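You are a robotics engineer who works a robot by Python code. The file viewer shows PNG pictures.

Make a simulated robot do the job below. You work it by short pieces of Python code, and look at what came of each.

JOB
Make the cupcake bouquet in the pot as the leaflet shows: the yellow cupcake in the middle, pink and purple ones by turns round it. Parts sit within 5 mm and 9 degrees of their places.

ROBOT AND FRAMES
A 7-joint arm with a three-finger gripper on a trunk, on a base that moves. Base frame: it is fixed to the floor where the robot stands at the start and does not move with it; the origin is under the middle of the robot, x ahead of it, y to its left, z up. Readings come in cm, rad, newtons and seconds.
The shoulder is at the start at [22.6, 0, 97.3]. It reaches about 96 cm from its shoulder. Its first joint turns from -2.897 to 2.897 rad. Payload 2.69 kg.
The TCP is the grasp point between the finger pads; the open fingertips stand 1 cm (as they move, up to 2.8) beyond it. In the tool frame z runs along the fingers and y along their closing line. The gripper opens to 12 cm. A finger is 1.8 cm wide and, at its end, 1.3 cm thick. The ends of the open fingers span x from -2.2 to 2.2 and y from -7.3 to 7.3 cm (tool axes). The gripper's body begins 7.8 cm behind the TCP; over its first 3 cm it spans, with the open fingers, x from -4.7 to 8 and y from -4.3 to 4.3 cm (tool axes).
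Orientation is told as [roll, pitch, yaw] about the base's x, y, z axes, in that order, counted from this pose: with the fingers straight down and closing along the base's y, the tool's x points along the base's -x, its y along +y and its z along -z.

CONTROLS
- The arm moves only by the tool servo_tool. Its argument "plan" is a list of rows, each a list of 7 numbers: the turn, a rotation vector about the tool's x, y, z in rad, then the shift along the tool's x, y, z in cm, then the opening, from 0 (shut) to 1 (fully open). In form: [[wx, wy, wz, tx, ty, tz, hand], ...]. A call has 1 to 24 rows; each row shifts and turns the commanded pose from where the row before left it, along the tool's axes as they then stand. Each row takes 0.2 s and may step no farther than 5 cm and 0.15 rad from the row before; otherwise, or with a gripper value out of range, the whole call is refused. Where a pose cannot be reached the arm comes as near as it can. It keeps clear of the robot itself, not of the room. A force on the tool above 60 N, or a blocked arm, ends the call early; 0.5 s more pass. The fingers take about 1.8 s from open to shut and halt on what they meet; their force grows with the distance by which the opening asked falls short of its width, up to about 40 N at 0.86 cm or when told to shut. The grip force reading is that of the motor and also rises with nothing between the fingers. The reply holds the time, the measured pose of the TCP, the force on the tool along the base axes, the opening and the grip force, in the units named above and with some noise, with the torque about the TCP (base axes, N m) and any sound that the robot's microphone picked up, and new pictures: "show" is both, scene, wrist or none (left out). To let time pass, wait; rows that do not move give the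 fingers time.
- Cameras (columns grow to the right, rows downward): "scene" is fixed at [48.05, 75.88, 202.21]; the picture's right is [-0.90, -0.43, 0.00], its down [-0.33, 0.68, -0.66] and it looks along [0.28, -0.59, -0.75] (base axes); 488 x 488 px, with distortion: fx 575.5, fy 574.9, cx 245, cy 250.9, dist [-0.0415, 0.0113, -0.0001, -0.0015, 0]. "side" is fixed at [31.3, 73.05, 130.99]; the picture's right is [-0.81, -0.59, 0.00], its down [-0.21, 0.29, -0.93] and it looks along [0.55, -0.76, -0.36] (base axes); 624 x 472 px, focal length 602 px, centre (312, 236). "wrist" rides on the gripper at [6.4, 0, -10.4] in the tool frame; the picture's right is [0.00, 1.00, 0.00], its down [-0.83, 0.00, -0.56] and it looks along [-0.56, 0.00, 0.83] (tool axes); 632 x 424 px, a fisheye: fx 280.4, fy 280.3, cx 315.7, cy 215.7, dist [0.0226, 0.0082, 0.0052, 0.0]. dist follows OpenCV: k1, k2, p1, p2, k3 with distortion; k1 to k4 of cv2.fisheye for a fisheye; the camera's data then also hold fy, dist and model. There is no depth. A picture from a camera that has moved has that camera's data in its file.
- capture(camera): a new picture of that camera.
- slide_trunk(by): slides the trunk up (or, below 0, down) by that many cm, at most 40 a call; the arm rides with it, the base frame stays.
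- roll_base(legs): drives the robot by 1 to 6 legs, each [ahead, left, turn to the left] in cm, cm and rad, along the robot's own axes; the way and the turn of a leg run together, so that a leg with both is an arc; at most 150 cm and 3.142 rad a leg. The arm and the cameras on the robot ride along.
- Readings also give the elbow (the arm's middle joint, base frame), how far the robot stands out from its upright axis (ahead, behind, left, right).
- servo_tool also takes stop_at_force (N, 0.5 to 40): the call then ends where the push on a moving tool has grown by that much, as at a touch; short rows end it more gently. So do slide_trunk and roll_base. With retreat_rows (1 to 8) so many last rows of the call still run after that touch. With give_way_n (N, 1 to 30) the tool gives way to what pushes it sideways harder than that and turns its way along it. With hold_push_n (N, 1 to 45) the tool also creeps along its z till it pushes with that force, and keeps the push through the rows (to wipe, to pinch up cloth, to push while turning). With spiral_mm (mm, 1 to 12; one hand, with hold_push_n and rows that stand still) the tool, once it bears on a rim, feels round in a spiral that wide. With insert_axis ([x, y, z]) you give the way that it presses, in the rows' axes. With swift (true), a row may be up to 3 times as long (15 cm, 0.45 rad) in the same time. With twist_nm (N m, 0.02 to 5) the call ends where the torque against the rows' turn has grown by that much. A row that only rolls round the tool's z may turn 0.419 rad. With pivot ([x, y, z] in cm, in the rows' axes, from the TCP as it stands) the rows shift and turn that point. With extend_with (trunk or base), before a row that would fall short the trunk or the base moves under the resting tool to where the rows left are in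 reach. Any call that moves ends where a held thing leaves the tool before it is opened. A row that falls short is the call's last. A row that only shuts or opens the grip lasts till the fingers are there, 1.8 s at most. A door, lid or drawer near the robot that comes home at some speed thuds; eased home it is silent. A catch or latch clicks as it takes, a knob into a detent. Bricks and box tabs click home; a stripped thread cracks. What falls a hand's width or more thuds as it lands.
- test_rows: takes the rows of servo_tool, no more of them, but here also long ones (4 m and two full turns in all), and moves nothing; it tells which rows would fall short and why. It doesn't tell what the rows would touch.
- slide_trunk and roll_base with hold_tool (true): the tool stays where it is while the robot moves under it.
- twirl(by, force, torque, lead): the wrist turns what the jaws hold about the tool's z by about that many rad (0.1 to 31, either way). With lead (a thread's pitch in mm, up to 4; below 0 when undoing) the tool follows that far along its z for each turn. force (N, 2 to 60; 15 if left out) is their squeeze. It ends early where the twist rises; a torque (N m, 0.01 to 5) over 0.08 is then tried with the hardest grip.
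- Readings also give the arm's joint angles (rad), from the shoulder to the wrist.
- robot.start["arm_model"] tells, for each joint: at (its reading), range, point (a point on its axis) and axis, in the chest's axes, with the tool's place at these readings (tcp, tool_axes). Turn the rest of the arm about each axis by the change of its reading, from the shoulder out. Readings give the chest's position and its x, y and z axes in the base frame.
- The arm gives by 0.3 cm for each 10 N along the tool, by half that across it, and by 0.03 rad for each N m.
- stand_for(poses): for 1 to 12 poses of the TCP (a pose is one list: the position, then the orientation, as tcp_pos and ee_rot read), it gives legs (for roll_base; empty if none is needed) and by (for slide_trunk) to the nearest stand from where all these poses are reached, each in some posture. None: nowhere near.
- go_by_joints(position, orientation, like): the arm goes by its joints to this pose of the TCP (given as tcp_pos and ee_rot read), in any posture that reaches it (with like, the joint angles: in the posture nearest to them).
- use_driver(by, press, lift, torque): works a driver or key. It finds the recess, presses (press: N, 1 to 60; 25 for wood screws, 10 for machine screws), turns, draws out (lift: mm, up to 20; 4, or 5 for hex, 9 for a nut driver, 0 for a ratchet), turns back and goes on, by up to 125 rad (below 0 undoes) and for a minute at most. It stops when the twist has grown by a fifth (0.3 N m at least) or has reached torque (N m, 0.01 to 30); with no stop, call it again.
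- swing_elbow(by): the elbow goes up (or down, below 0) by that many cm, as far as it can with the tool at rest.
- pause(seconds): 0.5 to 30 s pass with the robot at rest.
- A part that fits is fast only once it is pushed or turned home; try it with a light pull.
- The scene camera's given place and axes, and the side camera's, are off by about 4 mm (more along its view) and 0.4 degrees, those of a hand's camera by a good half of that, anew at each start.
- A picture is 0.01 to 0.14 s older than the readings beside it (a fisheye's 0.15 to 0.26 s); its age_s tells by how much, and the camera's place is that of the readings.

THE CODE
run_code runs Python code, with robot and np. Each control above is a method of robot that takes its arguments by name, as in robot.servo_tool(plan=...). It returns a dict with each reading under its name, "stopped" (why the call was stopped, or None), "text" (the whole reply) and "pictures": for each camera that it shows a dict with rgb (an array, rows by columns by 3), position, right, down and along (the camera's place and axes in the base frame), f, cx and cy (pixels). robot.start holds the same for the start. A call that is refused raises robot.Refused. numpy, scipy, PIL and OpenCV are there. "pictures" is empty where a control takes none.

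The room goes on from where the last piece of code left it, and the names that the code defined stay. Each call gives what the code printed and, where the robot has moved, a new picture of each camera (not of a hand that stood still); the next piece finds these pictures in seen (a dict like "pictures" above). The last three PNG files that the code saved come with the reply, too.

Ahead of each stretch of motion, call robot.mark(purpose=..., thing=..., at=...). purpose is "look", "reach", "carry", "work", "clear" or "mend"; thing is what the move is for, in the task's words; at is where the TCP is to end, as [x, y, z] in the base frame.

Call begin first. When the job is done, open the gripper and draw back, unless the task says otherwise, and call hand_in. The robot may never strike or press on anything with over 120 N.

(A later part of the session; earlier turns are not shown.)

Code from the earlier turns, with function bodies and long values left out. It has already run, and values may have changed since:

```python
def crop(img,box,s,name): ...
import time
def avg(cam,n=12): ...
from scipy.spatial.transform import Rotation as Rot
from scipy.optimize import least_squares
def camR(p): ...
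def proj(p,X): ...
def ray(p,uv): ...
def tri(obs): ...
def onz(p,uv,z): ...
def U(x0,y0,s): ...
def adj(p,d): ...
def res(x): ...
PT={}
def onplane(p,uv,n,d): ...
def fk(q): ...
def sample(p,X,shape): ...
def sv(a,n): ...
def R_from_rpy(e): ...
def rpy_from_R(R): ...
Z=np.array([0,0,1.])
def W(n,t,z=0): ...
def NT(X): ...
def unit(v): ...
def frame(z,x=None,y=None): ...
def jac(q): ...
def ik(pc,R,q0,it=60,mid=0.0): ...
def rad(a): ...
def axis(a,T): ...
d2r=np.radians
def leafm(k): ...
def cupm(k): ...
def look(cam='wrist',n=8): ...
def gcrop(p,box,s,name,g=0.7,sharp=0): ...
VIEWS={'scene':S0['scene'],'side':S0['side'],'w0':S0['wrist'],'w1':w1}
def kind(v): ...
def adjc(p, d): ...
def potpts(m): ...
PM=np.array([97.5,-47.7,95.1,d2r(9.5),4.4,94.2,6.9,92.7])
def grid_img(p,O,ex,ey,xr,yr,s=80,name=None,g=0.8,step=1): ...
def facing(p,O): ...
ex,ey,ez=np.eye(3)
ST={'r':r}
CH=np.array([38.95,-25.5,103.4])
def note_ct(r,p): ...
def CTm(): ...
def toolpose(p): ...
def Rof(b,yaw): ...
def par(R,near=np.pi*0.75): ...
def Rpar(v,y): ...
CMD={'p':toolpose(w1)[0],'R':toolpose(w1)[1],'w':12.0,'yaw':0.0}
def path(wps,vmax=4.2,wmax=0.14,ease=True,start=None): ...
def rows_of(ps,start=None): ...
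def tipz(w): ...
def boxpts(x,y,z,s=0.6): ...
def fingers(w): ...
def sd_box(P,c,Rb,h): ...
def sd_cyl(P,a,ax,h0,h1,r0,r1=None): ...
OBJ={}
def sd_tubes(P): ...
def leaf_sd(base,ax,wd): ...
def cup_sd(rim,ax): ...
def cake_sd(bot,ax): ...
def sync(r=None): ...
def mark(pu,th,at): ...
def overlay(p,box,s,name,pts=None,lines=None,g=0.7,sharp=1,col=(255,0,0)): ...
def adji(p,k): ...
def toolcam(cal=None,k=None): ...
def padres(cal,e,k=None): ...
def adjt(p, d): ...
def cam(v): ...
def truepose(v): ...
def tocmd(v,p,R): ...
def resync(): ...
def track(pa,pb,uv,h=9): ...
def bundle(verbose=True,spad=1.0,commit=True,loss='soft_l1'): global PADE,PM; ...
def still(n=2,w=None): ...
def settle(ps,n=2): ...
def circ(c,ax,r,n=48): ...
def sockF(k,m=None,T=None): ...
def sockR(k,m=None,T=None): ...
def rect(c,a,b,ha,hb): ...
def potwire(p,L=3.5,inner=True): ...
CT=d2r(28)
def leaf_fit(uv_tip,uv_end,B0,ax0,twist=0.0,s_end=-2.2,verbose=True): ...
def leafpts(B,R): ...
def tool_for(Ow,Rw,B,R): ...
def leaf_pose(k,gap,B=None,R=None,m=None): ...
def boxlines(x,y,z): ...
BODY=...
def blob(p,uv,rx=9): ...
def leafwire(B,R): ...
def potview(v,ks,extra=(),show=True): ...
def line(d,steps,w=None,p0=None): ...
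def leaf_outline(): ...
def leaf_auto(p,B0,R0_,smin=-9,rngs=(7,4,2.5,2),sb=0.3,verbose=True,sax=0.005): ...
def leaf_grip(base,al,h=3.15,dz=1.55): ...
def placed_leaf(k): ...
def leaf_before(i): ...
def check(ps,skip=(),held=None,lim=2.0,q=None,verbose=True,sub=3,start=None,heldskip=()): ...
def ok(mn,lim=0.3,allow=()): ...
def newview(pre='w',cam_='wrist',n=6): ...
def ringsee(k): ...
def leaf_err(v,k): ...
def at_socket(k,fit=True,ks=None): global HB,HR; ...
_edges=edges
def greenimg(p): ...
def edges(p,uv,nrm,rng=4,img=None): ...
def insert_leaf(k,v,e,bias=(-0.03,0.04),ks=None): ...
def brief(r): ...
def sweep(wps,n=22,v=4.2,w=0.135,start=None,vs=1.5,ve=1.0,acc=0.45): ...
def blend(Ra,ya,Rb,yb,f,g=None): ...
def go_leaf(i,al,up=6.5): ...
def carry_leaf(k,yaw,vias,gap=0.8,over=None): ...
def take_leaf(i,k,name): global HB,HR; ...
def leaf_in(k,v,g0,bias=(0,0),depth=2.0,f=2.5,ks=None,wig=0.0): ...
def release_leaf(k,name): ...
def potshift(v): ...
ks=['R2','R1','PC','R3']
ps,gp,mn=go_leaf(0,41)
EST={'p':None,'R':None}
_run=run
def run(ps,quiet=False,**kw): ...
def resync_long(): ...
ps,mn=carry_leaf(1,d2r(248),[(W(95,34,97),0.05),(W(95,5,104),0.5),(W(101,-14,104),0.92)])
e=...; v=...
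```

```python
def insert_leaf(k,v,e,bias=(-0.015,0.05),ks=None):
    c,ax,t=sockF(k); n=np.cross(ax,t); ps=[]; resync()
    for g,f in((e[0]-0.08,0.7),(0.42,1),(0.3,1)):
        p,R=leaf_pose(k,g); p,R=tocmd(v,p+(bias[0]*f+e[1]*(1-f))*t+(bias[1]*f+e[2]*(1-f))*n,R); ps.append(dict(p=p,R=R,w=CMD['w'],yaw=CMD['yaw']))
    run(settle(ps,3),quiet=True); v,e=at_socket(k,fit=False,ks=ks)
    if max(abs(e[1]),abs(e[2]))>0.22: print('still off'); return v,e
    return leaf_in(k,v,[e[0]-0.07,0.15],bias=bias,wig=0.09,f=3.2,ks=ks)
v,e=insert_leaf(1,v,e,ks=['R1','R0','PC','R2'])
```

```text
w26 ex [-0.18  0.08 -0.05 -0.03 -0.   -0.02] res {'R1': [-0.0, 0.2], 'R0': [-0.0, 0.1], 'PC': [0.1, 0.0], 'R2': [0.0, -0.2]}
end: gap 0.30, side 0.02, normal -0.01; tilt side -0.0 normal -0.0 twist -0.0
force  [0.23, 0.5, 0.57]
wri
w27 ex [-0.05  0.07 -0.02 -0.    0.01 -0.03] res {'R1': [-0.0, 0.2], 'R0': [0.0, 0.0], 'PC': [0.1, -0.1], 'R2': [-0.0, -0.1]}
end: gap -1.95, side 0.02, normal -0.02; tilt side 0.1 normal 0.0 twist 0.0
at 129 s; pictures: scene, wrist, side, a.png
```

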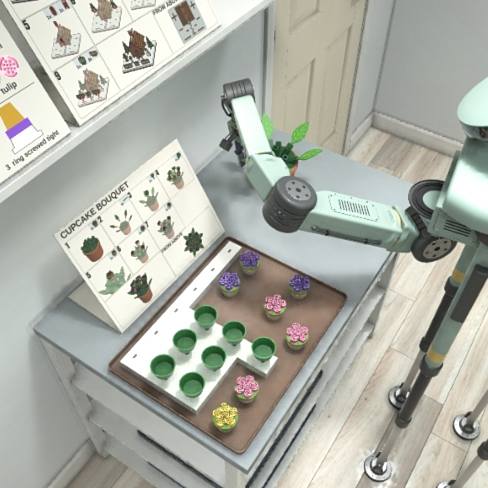

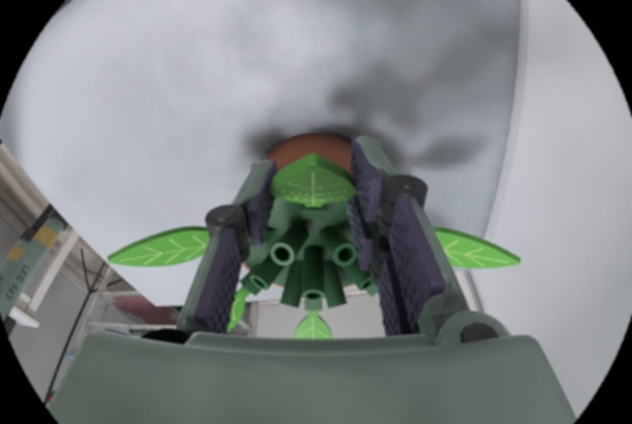

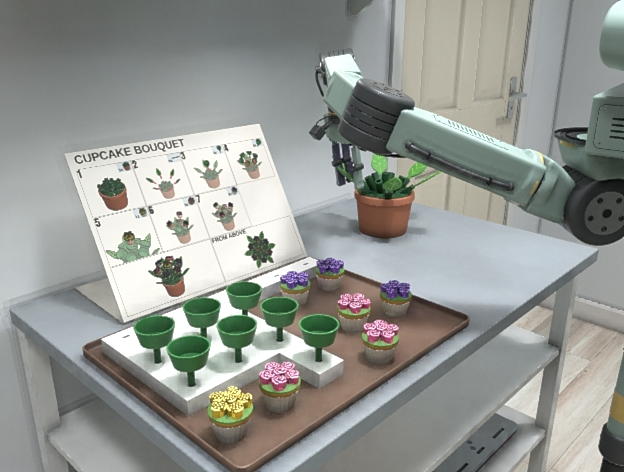

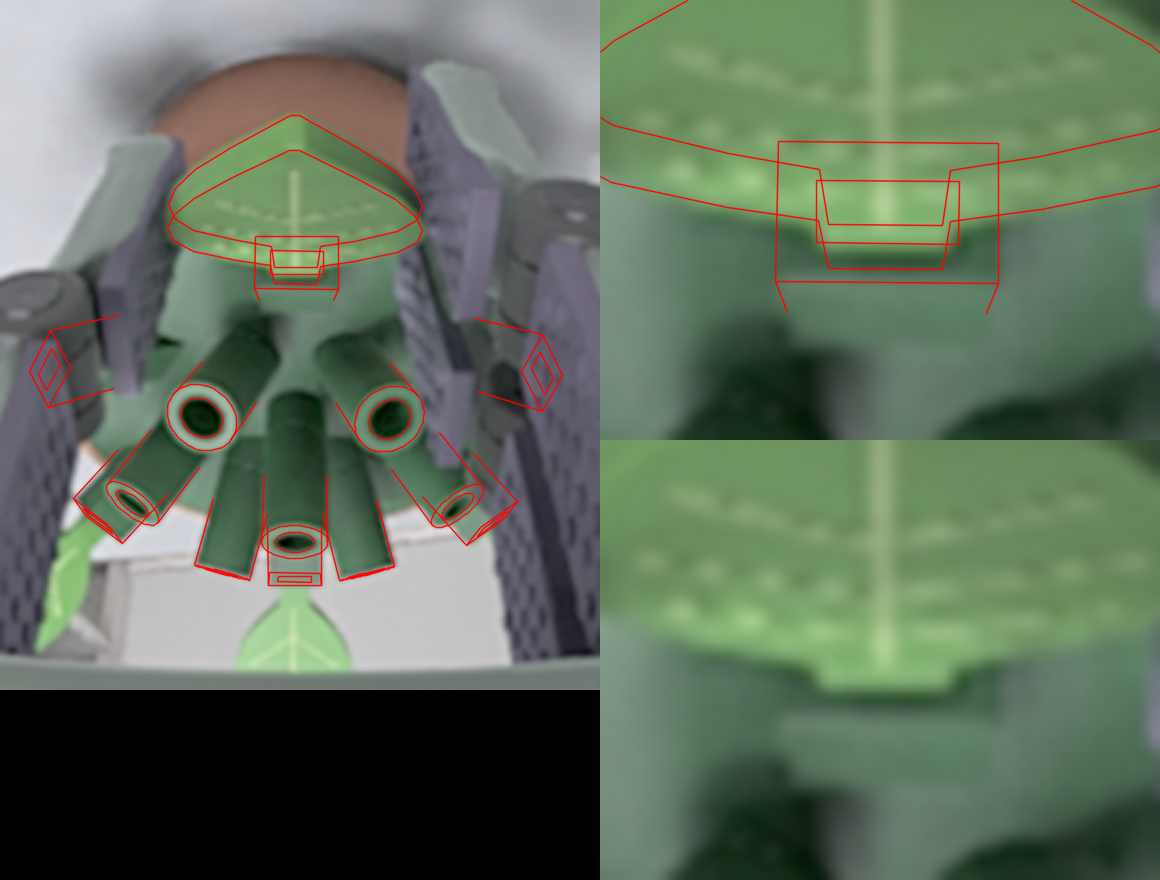

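```python
placed_leaf(1)
CL=8.0; ZR=90.5; RIMZ=1.65
def cup_inhand(be): 
    ax=np.array([-np.sin(be),0,-np.cos(be)]); return np.array([-0.19,0.07,RIMZ]),frame(ax,y=ey)   # origin: rim centre, z towards the opening
def cuppts(B,R):
    P=[circ(np.array([0,0,z]),Z,r,20) for z,r in((0,2.8),(-1.3,2.45),(-2.7,2.1))]+[circ(np.array([0,0,z]),Z,.45,6) for z in(-4,-6,-8)]
    return np.vstack(P)@R.T+B
def cup_tool(rim,ax,ydir,B,R): return tool_for(rim,frame(ax,y=ydir),B,R)
def ydir_at(k,psi):
    c,ax,t=sockR(k); o=np.cross(t,ax); return np.cos(psi)*o+np.sin(psi)*t      # psi=0: finger pair outward
def seated(k,T=3):
    c,ax,t=sockR(k,T=CT+d2r(T)); return c+6.0*ax,ax
def visible(campos,X,sdfs,stop=0.5):
    d=campos-X; L=np.linalg.norm(d); P=X+np.outer(np.arange(stop,L-1,0.15),d/L); return min(f(P).min() for f in sdfs)
def evalgrip(k,psi,be,others,q0=(-0.4,1.95,1.4,1.4,1.25,1.7,0),obj='cup',yawc=np.pi*0.6):
    c,ax,t=sockR(k); B,R=cup_inhand(be); y=ydir_at(k,psi); cl=9; 
    ob=[OBJ[f'f{j}'] for j in range(6)]+others
    for g,w in((1,5.6),(-2,5.6),(-2,6.3)):
        p,Rt=cup_tool(c+(CL+g)*ax,ax,y,B,R); P=fingers(w)@Rt.T+p; cl=min(cl,min(f(P).min() for f in ob))
    p,Rt=cup_tool(c+(CL+1)*ax,ax,y,B,R); P=BODY@Rt.T+p; wr=(p-23.54*Rt[:,2])[None]
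    room=min(min(OBJ[n](P).min(),OBJ[n](wr).min()-6.5) for n in('wall','shelf','bracket','leaflet'))
    yaw=par(Rt,yawc)[1]; q=np.array(q0,float); q[6]=np.clip(2.15-yaw,-2.9,2.9); q,e,pts=ik(p-CH,Rt,q,mid=0.02,it=40)
    cp=p+Rt@toolcam()['position']; vis=visible(cp,c,others+[cup_sd(c+(CL+1)*ax,ax)],0.3)
    return dict(psi=round(np.degrees(psi)),be=round(np.degrees(be)),cl=round(cl,2),room=round(room,1),ik=round(e,2),yaw=round(np.degrees(yaw)),vis=round(vis,2),q=q,d=round(np.linalg.norm(wr[0]-CH-[10,0,0]),1),elz=round(pts[3][2]+CH[2]))
others=[cup_sd(*seated(None))]
t0=time.time()
for k in(5,0,4,1,3,2):
    out=[evalgrip(k,d2r(ps_),d2r(b),others) for ps_ in range(-180,180,15) for b in(-28,-15,0,12,20,28)]
    out=[o for o in out if o['ik']<0.05 and o['room']>2 and o['d']<69.5 and abs(o['q'][6])<2.85 and o['q'][5]<1.97 and o['q'][1]<2.14]
    out.sort(key=lambda o:-(min(o['cl'],0.8)+0.6*np.clip(o['vis'],-0.3,0.3)))
    print('R',k); [print('  ',o) for o in out[:7]]
    others.append(cup_sd(*seated(k)))
print(time.time()-t0)
```

```text
, -2.28]), 'd': np.float64(66.9), 'elz': 111}
   {'psi': -45, 'be': 20, 'cl': np.float64(1.35), 'room': np.float64(2.8), 'ik': np.float64(0.0), 'yaw': 267, 'vis': np.float64(1.07), 'q': array([-0.5 ,  1.7 ,  1.25,  1.03,  0.82,  1.81, -2.31]), 'd': np.float64(66.1), 'elz': 109}
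   {'psi': -45, 'be': 28, 'cl': np.float64(1.25), 'room': np.float64(3.1), 'ik': np.float64(0.0), 'yaw': 268, 'vis': np.float64(1.31), 'q': array([-0.55,  1.62,  1.2 ,  1.09,  0.79,  1.74, -2.33]), 'd': np.float64(65.1), 'elz': 107}
   {'psi': 105, 'be': 12, 'cl': np.float64(0.89), 'room': np.float64(3.9), 'ik': np.float64(0.0), 'yaw': 52, 'vis': np.float64(0.66), 'q': array([-0.32,  1.92,  1.44,  0.99,  1.04,  1.95,  1.4 ]), 'd': np.float64(66.7), 'elz': 116}
   {'psi': 105, 'be': 20, 'cl': np.float64(0.9), 'room': np.float64(4.5), 'ik': np.float64(0.0), 'yaw': 52, 'vis': np.float64(1.07), 'q': array([-0.32,  1.96,  1.47,  1.07,  1.11,  1.94,  1.38]), 'd': np.float64(65.6), 'elz': 117}
   {'psi': 105, 'be': 28, 'cl': np.float64(0.86), 'room': np.float64(4.4), 'ik': np.float64(0.0), 'yaw': 51, 'vis': np.float64(0.79), 'q': array([-0.31,  2.  ,  1.5 ,  1.14,  1.19,  1.92,  1.35]), 'd': np.float64(64.4), 'elz': 119}
   {'psi': 120, 'be': 12, 'cl': np.float64(1.12), 'room': np.float64(2.6), 'ik': np.float64(0.0), 'yaw': 67, 'vis': np.float64(0.66), 'q': array([-0.27,  2.01,  1.66,  0.91,  0.88,  1.94,  1.24]), 'd': np.float64(67.8), 'elz': 119}
R 4
   {'psi': 60, 'be': 20, 'cl': np.float64(0.62), 'room': np.float64(3.3), 'ik': np.float64(0.0), 'yaw': 251, 'vis': np.float64(1.07), 'q': array([ 0.07,  2.07,  1.77,  0.91,  0.98,  1.97, -2.22]), 'd': np.float64(67.8), 'elz': 120}
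   {'psi': -105, 'be': -28, 'cl': np.float64(1.21), 'room': np.float64(4.2), 'ik': np.float64(0.0), 'yaw': 85, 'vis': np.float64(-1.35), 'q': array([-0.09,  1.98,  1.48,  1.11,  1.12,  1.88,  0.55]), 'd': np.float64(64.9), 'elz': 118}
   {'psi': -105, 'be': -15, 'cl': np.float64(1.27), 'room': np.float64(4.6), 'ik': np.float64(0.0), 'yaw': 84, 'vis': np.float64(-1.28), 'q': array([0.08, 2.1 , 1.78, 0.97, 1.05, 1.95, 0.64]), 'd': np.float64(67.0), 'elz': 121}
   {'psi': -90, 'be': -28, 'cl': np.float64(0.34), 'room': np.float64(4.2), 'ik': np.float64(0.0), 'yaw': 98, 'vis': np.float64(-1.35), 'q': array([-0.14,  2.  ,  1.46,  1.25,  1.19,  1.8 ,  0.26]), 'd': np.float64(62.6), 'elz': 119}
   {'psi': -30, 'be': -15, 'cl': np.float64(0.31), 'room': np.float64(6.4), 'ik': np.float64(0.0), 'yaw': 155, 'vis': np.float64(-1.28), 'q': array([ 0.07,  2.1 ,  1.68,  1.2 ,  1.35,  1.96, -0.75]), 'd': np.float64(63.5), 'elz': 121}
   {'psi': 135, 'be': 20, 'cl': np.float64(-0.06), 'room': np.float64(5.9), 'ik': np.float64(0.0), 'yaw': -40, 'vis': np.float64(1.07), 'q': array([-0.04,  2.09,  1.58,  1.32,  1.35,  1.88,  2.6 ]), 'd': np.float64(61.2), 'elz': 121}
   {'psi': -30, 'be': -28, 'cl': np.float64(0.29), 'room': np.float64(8.4), 'ik': np.float64(0.0), 'yaw': 152, 'vis': np.float64(-1.35), 'q': array([-0.08,  2.12,  1.58,  1.47,  1.46,  1.81, -0.85]), 'd': np.float64(58.1), 'elz': 122}
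R 1
   {'psi': -45, 'be': 12, 'cl': np.float64(1.44), 'room': np.float64(12.7), 'ik': np.float64(0.0), 'yaw': -35, 'vis': np.float64(0.66), 'q': array([-0.99,  1.65,  1.08,  1.98,  1.21,  1.33,  2.67]), 'd': np.float64(45.4), 'elz': 108}
   {'psi': -45, 'be': 20, 'cl': np.float64(1.35), 'room': np.float64(15.9), 'ik': np.float64(0.0), 'yaw': -33, 'vis': np.float64(1.07), 'q': array([-1.06,  1.59,  1.08,  2.09,  1.3 ,  1.21,  2.63]), 'd': np.float64(42.2), 'elz': 106}
   {'psi': -45, 'be': 28, 'cl': np.float64(1.25), 'room': np.float64(18.7), 'ik': np.float64(0.0), 'yaw': -32, 'vis': np.float64(1.31), 'q': array([-1.13,  1.53,  1.09,  2.19,  1.41,  1.09,  2.58]), 'd': np.float64(39.1), 'elz': 104}
   {'psi': 105, 'be': 12, 'cl': np.float64(0.89), 'room': np.float64(5.7), 'ik': np.float64(0.0), 'yaw': 112, 'vis': np.float64(0.66), 'q': array([-0.77,  1.86,  1.2 ,  1.68,  1.07,  1.65,  0.12]), 'd': np.float64(53.3), 'elz': 115}
   {'psi': 105, 'be': 20, 'cl': np.float64(0.9), 'room': np.float64(4.7), 'ik': np.float64(0.0), 'yaw': 112, 'vis': np.float64(1.07), 'q': array([-0.68,  1.92,  1.26,  1.6 ,  1.06,  1.75,  0.13]), 'd': np.float64(55.2), 'elz': 117}
   {'psi': 105, 'be': 28, 'cl': np.float64(0.86), 'room': np.float64(4.4), 'ik': np.float64(0.0), 'yaw': 111, 'vis': np.float64(0.79), 'q': array([-0.6 ,  1.97,  1.32,  1.52,  1.05,  1.85,  0.14]), 'd': np.float64(57.0), 'elz': 118}
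   {'psi': 120, 'be': 12, 'cl': np.float64(1.12), 'room': np.float64(5.7), 'ik': np.float64(0.0), 'yaw': 127, 'vis': np.float64(0.66), 'q': array([-0.76,  1.84,  1.2 ,  1.64,  1.03,  1.67, -0.11]), 'd': np.float64(54.2), 'elz': 114}
R 3
   {'psi': -120, 'be': 12, 'cl': np.float64(1.27), 'room': np.float64(18.8), 'ik': np.float64(0.0), 'yaw': 7, 'vis': np.float64(0.66), 'q': array([-0.19,  2.12,  1.43,  1.9 ,  1.56,  1.92,  1.37]), 'd': np.float64(47.6), 'elz': 123}
   {'psi': -120, 'be': 20, 'cl': np.float64(1.27), 'room': np.float64(22.3), 'ik': np.float64(0.0), 'yaw': 5, 'vis': np.float64(1.07), 'q': array([-0.18,  2.14,  1.45,  1.99,  1.66,  1.94,  1.32]), 'd': np.float64(45.2), 'elz': 123}
   {'psi': -105, 'be': 12, 'cl': np.float64(0.97), 'room': np.float64(18.5), 'ik': np.float64(0.0), 'yaw': 22, 'vis': np.float64(0.66), 'q': array([-0.15,  2.13,  1.46,  1.86,  1.54,  1.96,  1.12]), 'd': np.float64(48.7), 'elz': 123}
   {'psi': 45, 'be': 12, 'cl': np.float64(1.35), 'room': np.float64(9.0), 'ik': np.float64(0.0), 'yaw': 175, 'vis': np.float64(0.66), 'q': array([-0.15,  2.09,  1.46,  1.58,  1.26,  1.97, -1.35]), 'd': np.float64(55.7), 'elz': 122}
   {'psi': 60, 'be': 12, 'cl': np.float64(0.69), 'room': np.float64(8.8), 'ik': np.float64(0.0), 'yaw': 190, 'vis': np.float64(0.66), 'q': array([-0.19,  2.12,  1.46,  1.61,  1.22,  1.89, -1.59]), 'd': np.float64(55.0), 'elz': 123}
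   {'psi': 60, 'be': 20, 'cl': np.float64(0.62), 'room': np.float64(6.6), 'ik': np.float64(0.0), 'yaw': 191, 'vis': np.float64(1.07), 'q': array([-0.18,  2.09,  1.47,  1.51,  1.14,  1.92, -1.55]), 'd': np.float64(57.3), 'elz': 122}
   {'psi': -135, 'be': 28, 'cl': np.float64(0.6), 'room': np.float64(25.7), 'ik': np.float64(0.0), 'yaw': -12, 'vis': np.float64(1.31), 'q': array([-0.26,  2.12,  1.4 ,  2.14,  1.8 ,  1.87,  1.53]), 'd': np.float64(40.8), 'elz': 123}
R 2
   {'psi': -30, 'be': 12, 'cl': np.float64(0.37), 'room': np.float64(21.5), 'ik': np.float64(0.0), 'yaw': 41, 'vis': np.float64(0.66), 'q': array([-0.77,  2.09,  1.13,  2.27,  1.52,  1.53,  0.8 ]), 'd': np.float64(36.9), 'elz': 123}
   {'psi': 30, 'be': 20, 'cl': np.float64(0.35), 'room': np.float64(15.3), 'ik': np.float64(0.0), 'yaw': 102, 'vis': np.float64(1.07), 'q': array([-0.57,  2.1 ,  1.23,  2.02,  1.35,  1.77, -0.16]), 'd': np.float64(44.3), 'elz': 123}
   {'psi': 30, 'be': 28, 'cl': np.float64(0.35), 'room': np.float64(14.5), 'ik': np.float64(0.0), 'yaw': 104, 'vis': np.float64(0.5), 'q': array([-0.44,  2.07,  1.28,  1.94,  1.37,  1.93, -0.19]), 'd': np.float64(46.4), 'elz': 122}
   {'psi': 30, 'be': 12, 'cl': np.float64(0.33), 'room': np.float64(16.2), 'ik': np.float64(0.0), 'yaw': 101, 'vis': np.float64(0.66), 'q': array([-0.68,  2.08,  1.17,  2.09,  1.36,  1.63, -0.13]), 'd': np.float64(42.2), 'elz': 122}
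   {'psi': -30, 'be': 20, 'cl': np.float64(0.31), 'room': np.float64(23.8), 'ik': np.float64(0.0), 'yaw': 43, 'vis': np.float64(1.07), 'q': array([-0.67,  2.08,  1.16,  2.3 ,  1.64,  1.68,  0.69]), 'd': np.float64(35.8), 'elz': 122}
   {'psi': -30, 'be': 28, 'cl': np.float64(0.27), 'room': np.float64(25.7), 'ik': np.float64(0.0), 'yaw': 44, 'vis': np.float64(1.31), 'q': array([-0.57,  2.08,  1.21,  2.33,  1.73,  1.82,  0.6 ]), 'd': np.float64(35.0), 'elz': 122}
   {'psi': -30, 'be': 0, 'cl': np.float64(0.45), 'room': np.float64(17.9), 'ik': np.float64(0.0), 'yaw': 38, 'vis': np.float64(-0.19), 'q': array([-0.83,  1.99,  1.09,  2.2 ,  1.39,  1.46,  0.97]), 'd': np.float64(39.0), 'elz': 120}
19.283124923706055
at 129 s; pictures: none, as the robot has not moved
```

```python
def show(o): print('   psi %d be %d cl %.2f room %.1f yaw %d vis %.2f d %.1f q2 %.2f q6 %.2f q7 %.2f'%(o['psi'],o['be'],o['cl'],o['room'],o['yaw'],o['vis'],o['d'],o['q'][1],o['q'][5],o['q'][6]))
others=[cup_sd(*seated(None))]
for k in(4,5,0,1,3,2):
    out=[evalgrip(k,d2r(ps_),d2r(b),others) for ps_ in range(-180,180,10) for b in(12,20,28)]
    out=[o for o in out if o['ik']<0.05 and o['room']>2.5 and o['d']<68.5 and abs(o['q'][6])<2.88 and o['q'][5]<1.97 and o['q'][1]<2.14 and o['vis']>0.3]
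    out.sort(key=lambda o:-min(o['cl'],1.0)+0.002*o['be']+0.0005*abs(o['yaw']-90))
    print('R',k); [show(o) for o in out[:6]]
    others.append(cup_sd(*seated(k)))
```

```text
R 4
   psi 80 be 12 cl 1.84 room 5.1 yaw 269 vis 0.66 d 66.8 q2 2.12 q6 1.95 q7 -2.57
   psi 90 be 12 cl 2.31 room 5.1 yaw 278 vis 0.66 d 66.1 q2 2.13 q6 1.93 q7 -2.77
   psi 60 be 20 cl 1.60 room 3.3 yaw 251 vis 1.07 d 67.8 q2 2.07 q6 1.97 q7 -2.22
   psi 80 be 20 cl 1.94 room 4.4 yaw 269 vis 1.07 d 65.4 q2 2.03 q6 1.93 q7 -2.66
   psi 90 be 20 cl 2.41 room 4.4 yaw 278 vis 1.07 d 64.2 q2 2.04 q6 1.90 q7 -2.85
   psi 70 be 28 cl 1.73 room 3.8 yaw 260 vis 1.02 d 65.5 q2 1.98 q6 1.90 q7 -2.49
R 5
   psi 110 be 28 cl 1.09 room 3.1 yaw -4 vis 0.98 d 66.2 q2 2.02 q6 1.90 q7 2.26
   psi 120 be 28 cl 0.72 room 3.3 yaw 5 vis 1.31 d 66.9 q2 2.03 q6 1.94 q7 2.13
   psi 100 be 28 cl 0.54 room 2.9 yaw -13 vis 0.65 d 65.7 q2 2.00 q6 1.86 q7 2.41
   psi 130 be 28 cl 0.20 room 3.3 yaw 14 vis 1.23 d 67.9 q2 2.09 q6 1.94 q7 2.02
   psi 90 be 28 cl 0.05 room 3.0 yaw -22 vis 0.54 d 65.5 q2 1.98 q6 1.83 q7 2.56
   psi 80 be 28 cl -0.28 room 4.2 yaw -31 vis 0.67 d 65.5 q2 1.95 q6 1.82 q7 2.72
R 0
   psi 120 be 12 cl 1.12 room 2.6 yaw 67 vis 0.66 d 67.8 q2 2.01 q6 1.94 q7 1.24
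   psi 110 be 20 cl 1.24 room 4.6 yaw 56 vis 1.07 d 66.2 q2 1.97 q6 1.96 q7 1.32
   psi 110 be 28 cl 1.09 room 4.5 yaw 56 vis 0.98 d 65.3 q2 2.00 q6 1.96 q7 1.30
   psi -40 be 12 cl 1.05 room 2.6 yaw 270 vis 0.66 d 66.5 q2 1.77 q6 1.86 q7 -2.38
   psi -40 be 20 cl 0.97 room 3.5 yaw 272 vis 1.07 d 65.5 q2 1.70 q6 1.78 q7 -2.41
   psi 120 be 20 cl 0.89 room 3.5 yaw 66 vis 1.07 d 67.4 q2 2.04 q6 1.96 q7 1.23
R 1
   psi 110 be 12 cl 1.26 room 5.6 yaw 117 vis 0.66 d 53.6 q2 1.85 q6 1.66 q7 0.05
   psi 120 be 12 cl 1.12 room 5.7 yaw 127 vis 0.66 d 54.2 q2 1.84 q6 1.67 q7 -0.11
   psi 110 be 20 cl 1.24 room 4.7 yaw 116 vis 1.07 d 55.7 q2 1.91 q6 1.76 q7 0.06
   psi 110 be 28 cl 1.09 room 4.5 yaw 116 vis 0.98 d 57.7 q2 1.96 q6 1.86 q7 0.08
   psi -40 be 12 cl 1.05 room 12.7 yaw -30 vis 0.66 d 45.2 q2 1.66 q6 1.33 q7 2.58
   psi -50 be 12 cl 1.34 room 12.7 yaw -40 vis 0.66 d 45.6 q2 1.63 q6 1.34 q7 2.77
R 3
   psi -110 be 12 cl 1.35 room 18.6 yaw 17 vis 0.66 d 48.3 q2 2.13 q6 1.95 q7 1.20
   psi -120 be 12 cl 1.27 room 18.8 yaw 7 vis 0.66 d 47.6 q2 2.12 q6 1.92 q7 1.37
   psi 50 be 12 cl 1.28 room 8.9 yaw 180 vis 0.66 d 55.5 q2 2.13 q6 1.92 q7 -1.42
   psi -120 be 20 cl 1.27 room 22.3 yaw 5 vis 1.07 d 45.2 q2 2.14 q6 1.94 q7 1.32
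   psi 50 be 20 cl 1.04 room 6.7 yaw 181 vis 1.07 d 58.1 q2 2.11 q6 1.96 q7 -1.38
   psi -130 be 28 cl 0.79 room 25.8 yaw -7 vis 1.31 d 41.4 q2 2.13 q6 1.90 q7 1.44
R 2
   psi -30 be 12 cl 0.37 room 21.5 yaw 41 vis 0.66 d 36.9 q2 2.09 q6 1.53 q7 0.80
   psi 30 be 20 cl 0.35 room 15.3 yaw 102 vis 1.07 d 44.3 q2 2.10 q6 1.77 q7 -0.16
   psi 30 be 12 cl 0.33 room 16.2 yaw 101 vis 0.66 d 42.2 q2 2.08 q6 1.63 q7 -0.13
   psi 30 be 28 cl 0.35 room 14.5 yaw 104 vis 0.50 d 46.4 q2 2.07 q6 1.93 q7 -0.19
   psi -30 be 20 cl 0.31 room 23.8 yaw 43 vis 1.07 d 35.8 q2 2.08 q6 1.68 q7 0.69
   psi -30 be 28 cl 0.27 room 25.7 yaw 44 vis 1.31 d 35.0 q2 2.08 q6 1.82 q7 0.60
at 129 s; pictures: none, as the robot has not moved
```

```python
CUP={i:np.r_[PT[f'c{i}'][:2],ZR] for i in range(1,8)}
for i in CUP: OBJ[f'c{i}']=cup_sd(CUP[i],Z); print(i,NT(PT[f'c{i}']))
def go_pick(gp,gR,yaw,w0,w1,up=6.5,hi=5.5,zmin=None,updir=None,lim=1.5,f=0.55,vias=None):
    resync_long(); p0=CMD['p']; Rc=CMD['R']; a=p0+up*(-Rc[:,2] if updir is None else updir); pre=gp+hi*Z
    m=a*(1-f)+pre*f; m[2]=max(a[2],pre[2])+0.5 if zmin is None else zmin
    Rm,ym=blend(Rc,CMD['yaw'],gR,yaw,0.6,0.5); mids=[(m,Rm,w1,ym)]
    if vias:
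        mids=[]
        for P,ff in vias: Rm,ym=blend(Rc,CMD['yaw'],gR,yaw,ff); mids.append((P,Rm,w1,ym))
    ps=settle(sweep([(a,Rc,w0)]+mids+[(pre,gR,w1,yaw),(gp,gR,w1,yaw)],n=21),3)
    q,mn=check(ps,lim=lim); return ps,mn
def cup_grip(i,be,yaw):
    B,R=cup_inhand(d2r(be)); y=Rof(Z,d2r(yaw))[:,1]; return cup_tool(CUP[i],Z,y,B,R)
release_leaf(1,'leaf 6')
gp,gR=cup_grip(7,15,262.2); print(NT(gp),NT(gR[:,0]),NT(gR[:,2]))
ps,mn=go_pick(gp,gR,d2r(262),5.6,6.8)
if ok(mn,allow=('f1',)):
    mark('reach','middle cup',gp); r=run(ps); v=newview(); gcrop(VIEWS[v],(190,70,440,290),5,'a.png',sharp=1)
```

```text
1 [87.24 38.48 90.58]
2 [87.17 30.54 90.57]
3 [87.2  22.48 90.55]
4 [79.3  38.47 90.57]
5 [79.25 30.49 90.58]
6 [79.22 22.46 90.58]
7 [71.25 22.44 90.6 ]
[71.18 23.05 92.04] [ 0.    0.97 -0.26] [-0.   -0.26 -0.97]
23 rows; ikerr 0.00 q_end [-1.92  1.77  1.45  1.7   1.11  1.74 -1.27] margin [0.94 0.19 1.1  0.74 1.73 0.11 0.9 ] elbow z min 110 near: [('fing-c7', 0.5, 18), ('fing-c6', 0.5, 18), ('fing-f1', 0.6, 0)]
t 134.9 stop:  | tcp [71.   23.06 92.35] F [0.3, -0.1, 0.7] w 6.71 gf 0.0 q [-1.93  1.75  1.43  1.71  1.12  1.76 -1.28] el [ 38.4   13.84 110.27] trunk 0.4
    ['mean force: [0.03, 0.01, -0.21]']
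    off cmd (n,t,z) [-0.12 -0.01  0.28] deg [ 0.06 -0.03 -0.08]
    servo err [-0.12 -0.01  0.28] [ 0.06 -0.03 -0.08]
at 135 s; pictures: scene, wrist, side, a.png
```

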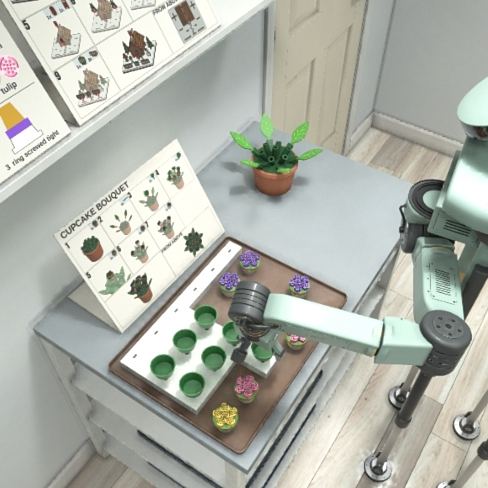

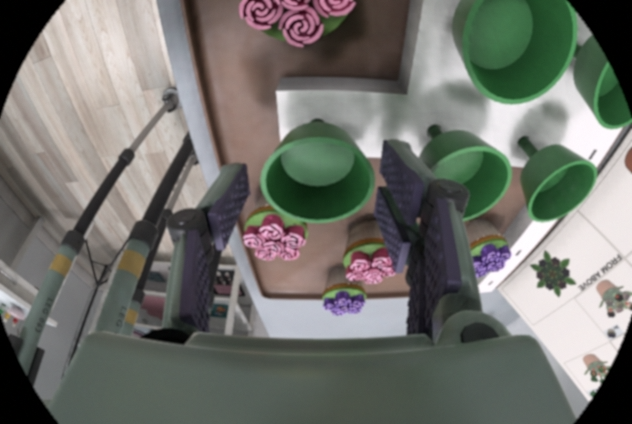

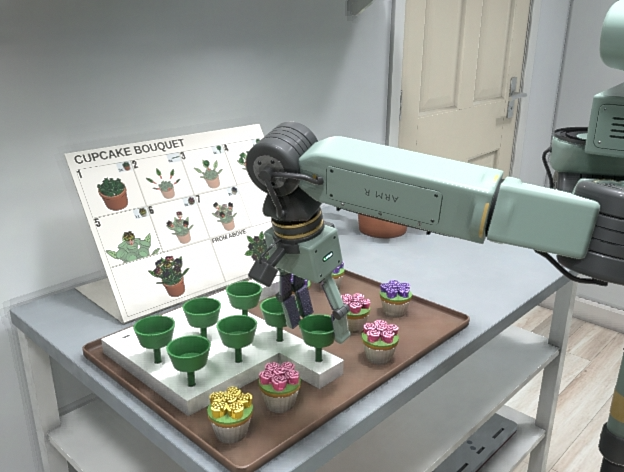

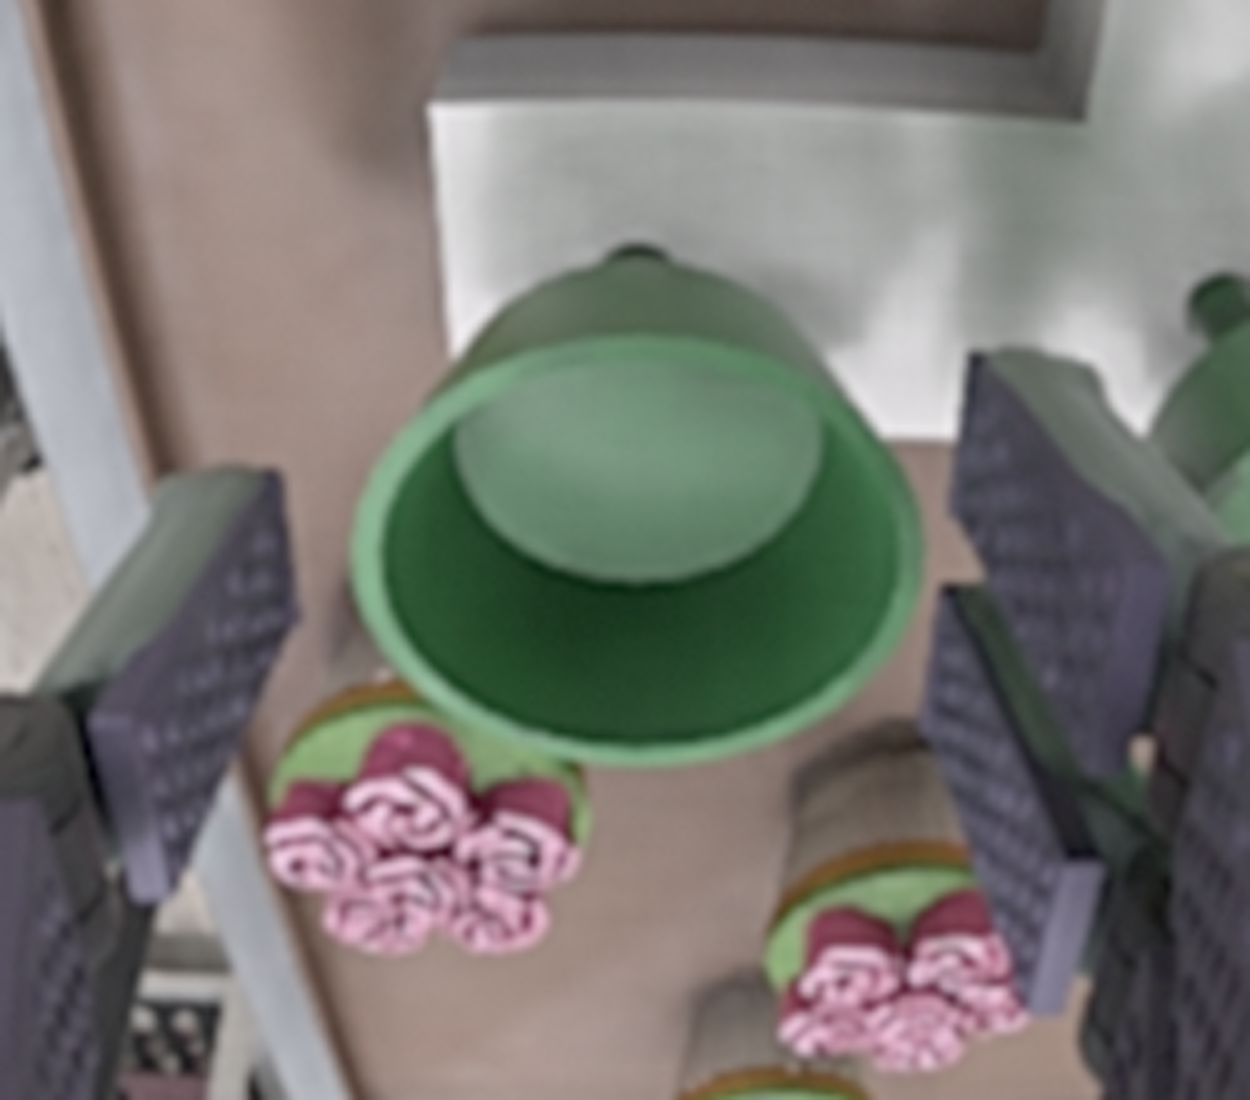

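```python
CS=dict(Ro=2.8,Ri=2.58,Rf=2.0,Hf=2.4,Rb=2.15,Hb=2.7,Rs=0.44,Hs=8.0)
def mixedimg(p):
    I=p['rgb']; return np.stack([1.5*(I[...,1]-(I[...,0]+I[...,2])/2),1.0*I.mean(-1)],-1)
def cup_arcs(B,R,c,tip,occ=None):
    d=R.T@(c['position']-B); a0=np.arctan2(d[1],d[0]); A=[]
    f=lambda lo,hi,st:a0+np.radians(np.arange(lo,hi+.1,st))
    A+=[('Ro',None,t) for t in np.r_[f(60,300,6),f(-54,54,9)]]+[('Ri',None,t) for t in f(70,290,6)]+[('Rf','Hf',t) for t in f(100,260,6)]+[('Rb','Hb',t) for t in np.r_[f(-50,-20,5),f(20,50,5)]]
    if tip: A+=[('Rs','Hs',t) for t in f(-80,80,16)]
    return A
def cup_auto(p,B0,R0_,c=None,tip=False,free=(),rngs=(7,4,2.5,2),verbose=True,sa=0.06,sz=0.3,img=None,sxy=0.5):
    c=c or toolcam(); x=np.zeros(5+len(free)); I=mixedimg(p)
    def mk(x):
        S=dict(CS); S.update({k:CS[k]+d for k,d in zip(free,x[5:])}); return B0+x[:3],R0_@Rot.from_rotvec([x[3],x[4],0]).as_matrix(),S
    A=cup_arcs(B0,R0_,c,tip); th=np.array([a[2] for a in A])
    def pts(x,dr=0,dt=0):
        B,R,S=mk(x); rr=np.array([S[a[0]] for a in A])+dr; return np.c_[rr*np.cos(th+dt),rr*np.sin(th+dt),[-S[a[1]] if a[1] else 0 for a in A]]@R.T+B
    isr=np.array([a[0] in('Ro','Ri') for a in A]); sg=np.array([{'Ro':1,'Ri':-1}.get(a[0],0) for a in A]); w0=np.array([2.0 if a[0]=='Rs' else 1 for a in A])
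    for it,rng in enumerate(rngs):
        uv=proj(c,pts(x)); tg=proj(c,pts(x,dt=.01))-uv; nr=np.c_[-tg[:,1],tg[:,0]]; nr/=np.linalg.norm(nr,axis=1)[:,None]; nr*=np.sign(((proj(c,pts(x,dr=.02))-uv)*nr).sum(1))[:,None]
        if it==0:   # coarse: outer outline by greenness, floor by brightness
            d,gm=_edges(p,uv,nr,rng+3,greenimg(p)); d2,gm2=_edges(p,uv,nr,rng+3,I); nm=np.array([a[0] for a in A]); d=np.where(nm=='Rf',d2,d); gm=np.where(nm=='Rf',gm2,gm)*(nm!='Ri')*~((nm=='Ro')&(np.cos(th-th[0]+d2r(60))>0.55))
        else: d,gm=_edges(p,uv,nr,min(rng,2.5),I)
        E=uv+nr*d[:,None]; wt=np.clip(gm/25,0,1)*w0
        res=lambda x:np.r_[((proj(c,pts(x))-E)*nr).sum(1)*wt/0.5,x[:3]/sxy,(x[:3]@R0_[:,2])/sz,x[3:5]/sa,x[5:]/0.3]
        s=least_squares(res,x,loss='cauchy',f_scale=1.5 if it else 5,x_scale=np.r_[.1,.1,.1,.01,.01,[.1]*len(free)]); x=s.x
    B,R,S=mk(x)
    if verbose: print('cup rim',B,'tip',B-CS['Hs']*R[:,2],'beta %.1f side %.1f'%(np.degrees(np.arctan2(-R[0,2],-R[2,2])),np.degrees(R[1,2])),'med %.2f'%np.median(np.abs(s.fun[:len(A)]*.5)),{k:round(S[k],3) for k in free})
    return B,R,S
def cupwire(B,R,S=None):
    S=S or CS; return [circ(B-h*R[:,2],R[:,2],r,64) for r,h in((S['Ro'],0),(S['Ri'],0),(S['Rf'],S['Hf']),(S['Rb'],S['Hb']),(S['Rs'],S['Hs']))]
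def tv(p): q=dict(toolcam()); q['rgb']=p['rgb']; return q
tp,tR=toolpose(VIEWS[v]); B0=tR.T@(CUP[7]-tp); R0_=frame(tR.T@Z,y=ey); print('expected',B0,np.degrees(np.arctan2(-R0_[0,2],-R0_[2,2])))
HB,HR,S=cup_auto(VIEWS[v],B0,R0_,free=('Ri','Rf','Hf','Hb'),rngs=(7,4,2.5,2,2,2))
print(NT(tp+tR@HB),NT(tR@HR[:,2])*57.3)
overlay(tv(VIEWS[v]),(240,100,390,235),8,'a.png',lines=cupwire(HB,HR,S)+[circ(HB-5.85*HR[:,2],HR[:,2],.5)])
```

```text
expected [-0.11  0.19  1.92] 14.939841101155192
cup rim [-0.04  0.29  1.49] tip [2.05 0.27 9.22] beta 15.1 side 0.1 med 0.12 {'Ri': np.float64(2.52), 'Rf': np.float64(1.991), 'Hf': np.float64(2.167), 'Hb': np.float64(2.444)}
[71.35 22.62 90.9 ] [ 0.1  -0.15 57.3 ]
at 135 s; pictures: a.png
```

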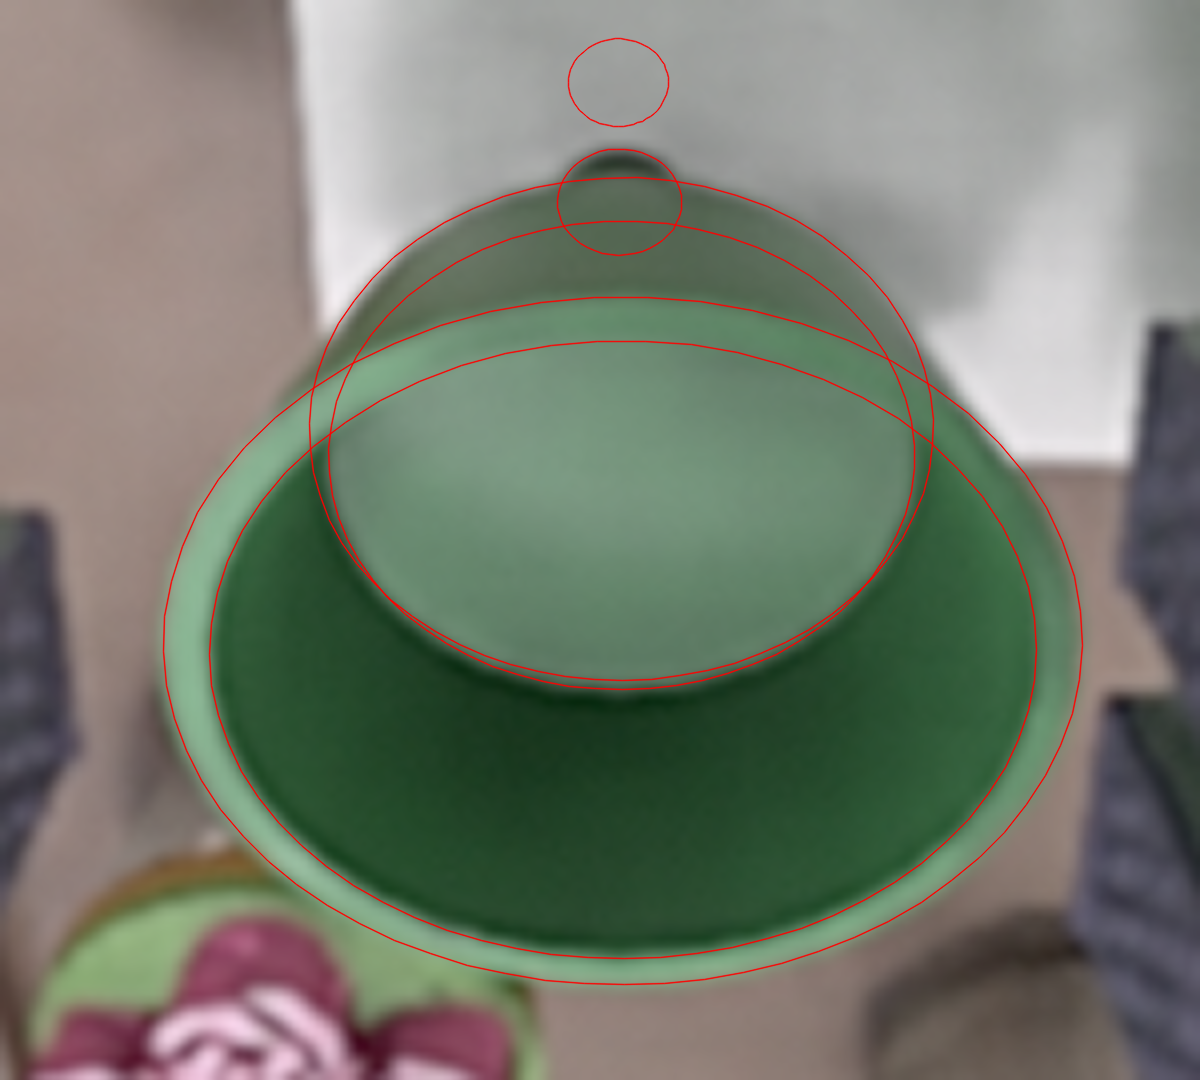

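```python
ZR=90.6; CUP={i:np.r_[PT[f'c{i}'][:2],ZR] for i in range(1,8)}
B0=tR.T@(CUP[7]-tp)
CS.update(Ro=2.86,Ri=2.58,Rf=2.04,Hf=2.25,Rb=2.2,Hb=2.5)
HB,HR,S=cup_auto(VIEWS[v],B0,R0_,free=('Ro','Ri','Rf','Hf','Hb'),rngs=(7,4,2.5,2,2,2),sz=0.003); CS.update(S); print(NT(tp+tR@HB))
def take_cup(i,name,at,squeeze=0.75):
    global HB,HR
    resync(); d=HB-np.array([-0.19,0.07,RIMZ]); d=d if np.linalg.norm(d[:2])>0.1 or abs(d[2])>0.25 else d*0
    p0=CMD['p'].copy(); R_=CMD['R']; ps=[dict(CMD,p=p0+R_@d,w=6.3)] if d.any() else []
    ps+=[dict(CMD,p=p0+R_@d,w=5.65-squeeze) for j in range(2)]
    run(ps,quiet=True); OBJ.pop(f'c{i}',None); HB=HB-R_.T@(ST['p']-p0)
    r=ST['r']; print('grip',r['grip_width'],r['grip_force'],'F',r['contact_force']); assert 5.2<r['grip_width']<5.85
    HB,HR,_=cup_auto(look(n=4),HB,HR,sz=0.05)
    mark('carry',name,at)
    r=run(path([(CMD['p']+3.2*Z,CMD['R'],CMD['w'])],vmax=0.9,ease=False),stop_at_force=6,quiet=True); assert not r['stopped']
take_cup(7,'middle cup',potpts(PM)['PC']+7.6*Z)
r=robot.pause(seconds=0.5); brief(r)
v=newview(); vd=newview('d','side',3); HB,HR,S=cup_auto(VIEWS[v],HB,HR,sz=0.05)
overlay(tv(VIEWS[v]),(240,80,390,235),7,'a.png',lines=cupwire(HB,HR))
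tp,tR=toolpose(VIEWS[v]); O=tp+tR@HB; print(NT(O)); c=cam(vd); grid_img(c,O,facing(c,O),Z,(-4,4),(-11,2),s=70,name='b.png')
```

```text
cup rim [-0.22  0.29  1.85] tip [1.87 0.27 9.57] beta 15.1 side 0.1 med 0.11 {'Ro': np.float64(2.884), 'Ri': np.float64(2.594), 'Rf': np.float64(2.046), 'Hf': np.float64(2.223), 'Hb': np.float64(2.543)}
[71.35 22.35 90.6 ]
grip 5.48 20.5 F [0.5, 0.4, -0.2]
cup rim [-0.19  0.12  1.64] tip [ 1.9  -0.06  9.36] beta 15.1 side 1.3 med 0.12 {}
t 138.2 stop:  | tcp [71.34 22.91 95.21] F [0.3, -0.1, -0.9] w 5.48 gf 20.7 q [-1.92  1.79  1.39  1.68  1.07  1.8  -1.28] el [ 38.79  14.09 111.79] trunk 0.4
    ['mean force: [0.12, 0.18, 0.08]']
cup rim [-0.2   0.12  1.65] tip [ 1.92 -0.05  9.36] beta 15.4 side 1.2 med 0.12 {}
[71.45 22.23 93.73]
at 138 s; pictures: scene, wrist, side, a.png, b.png
```

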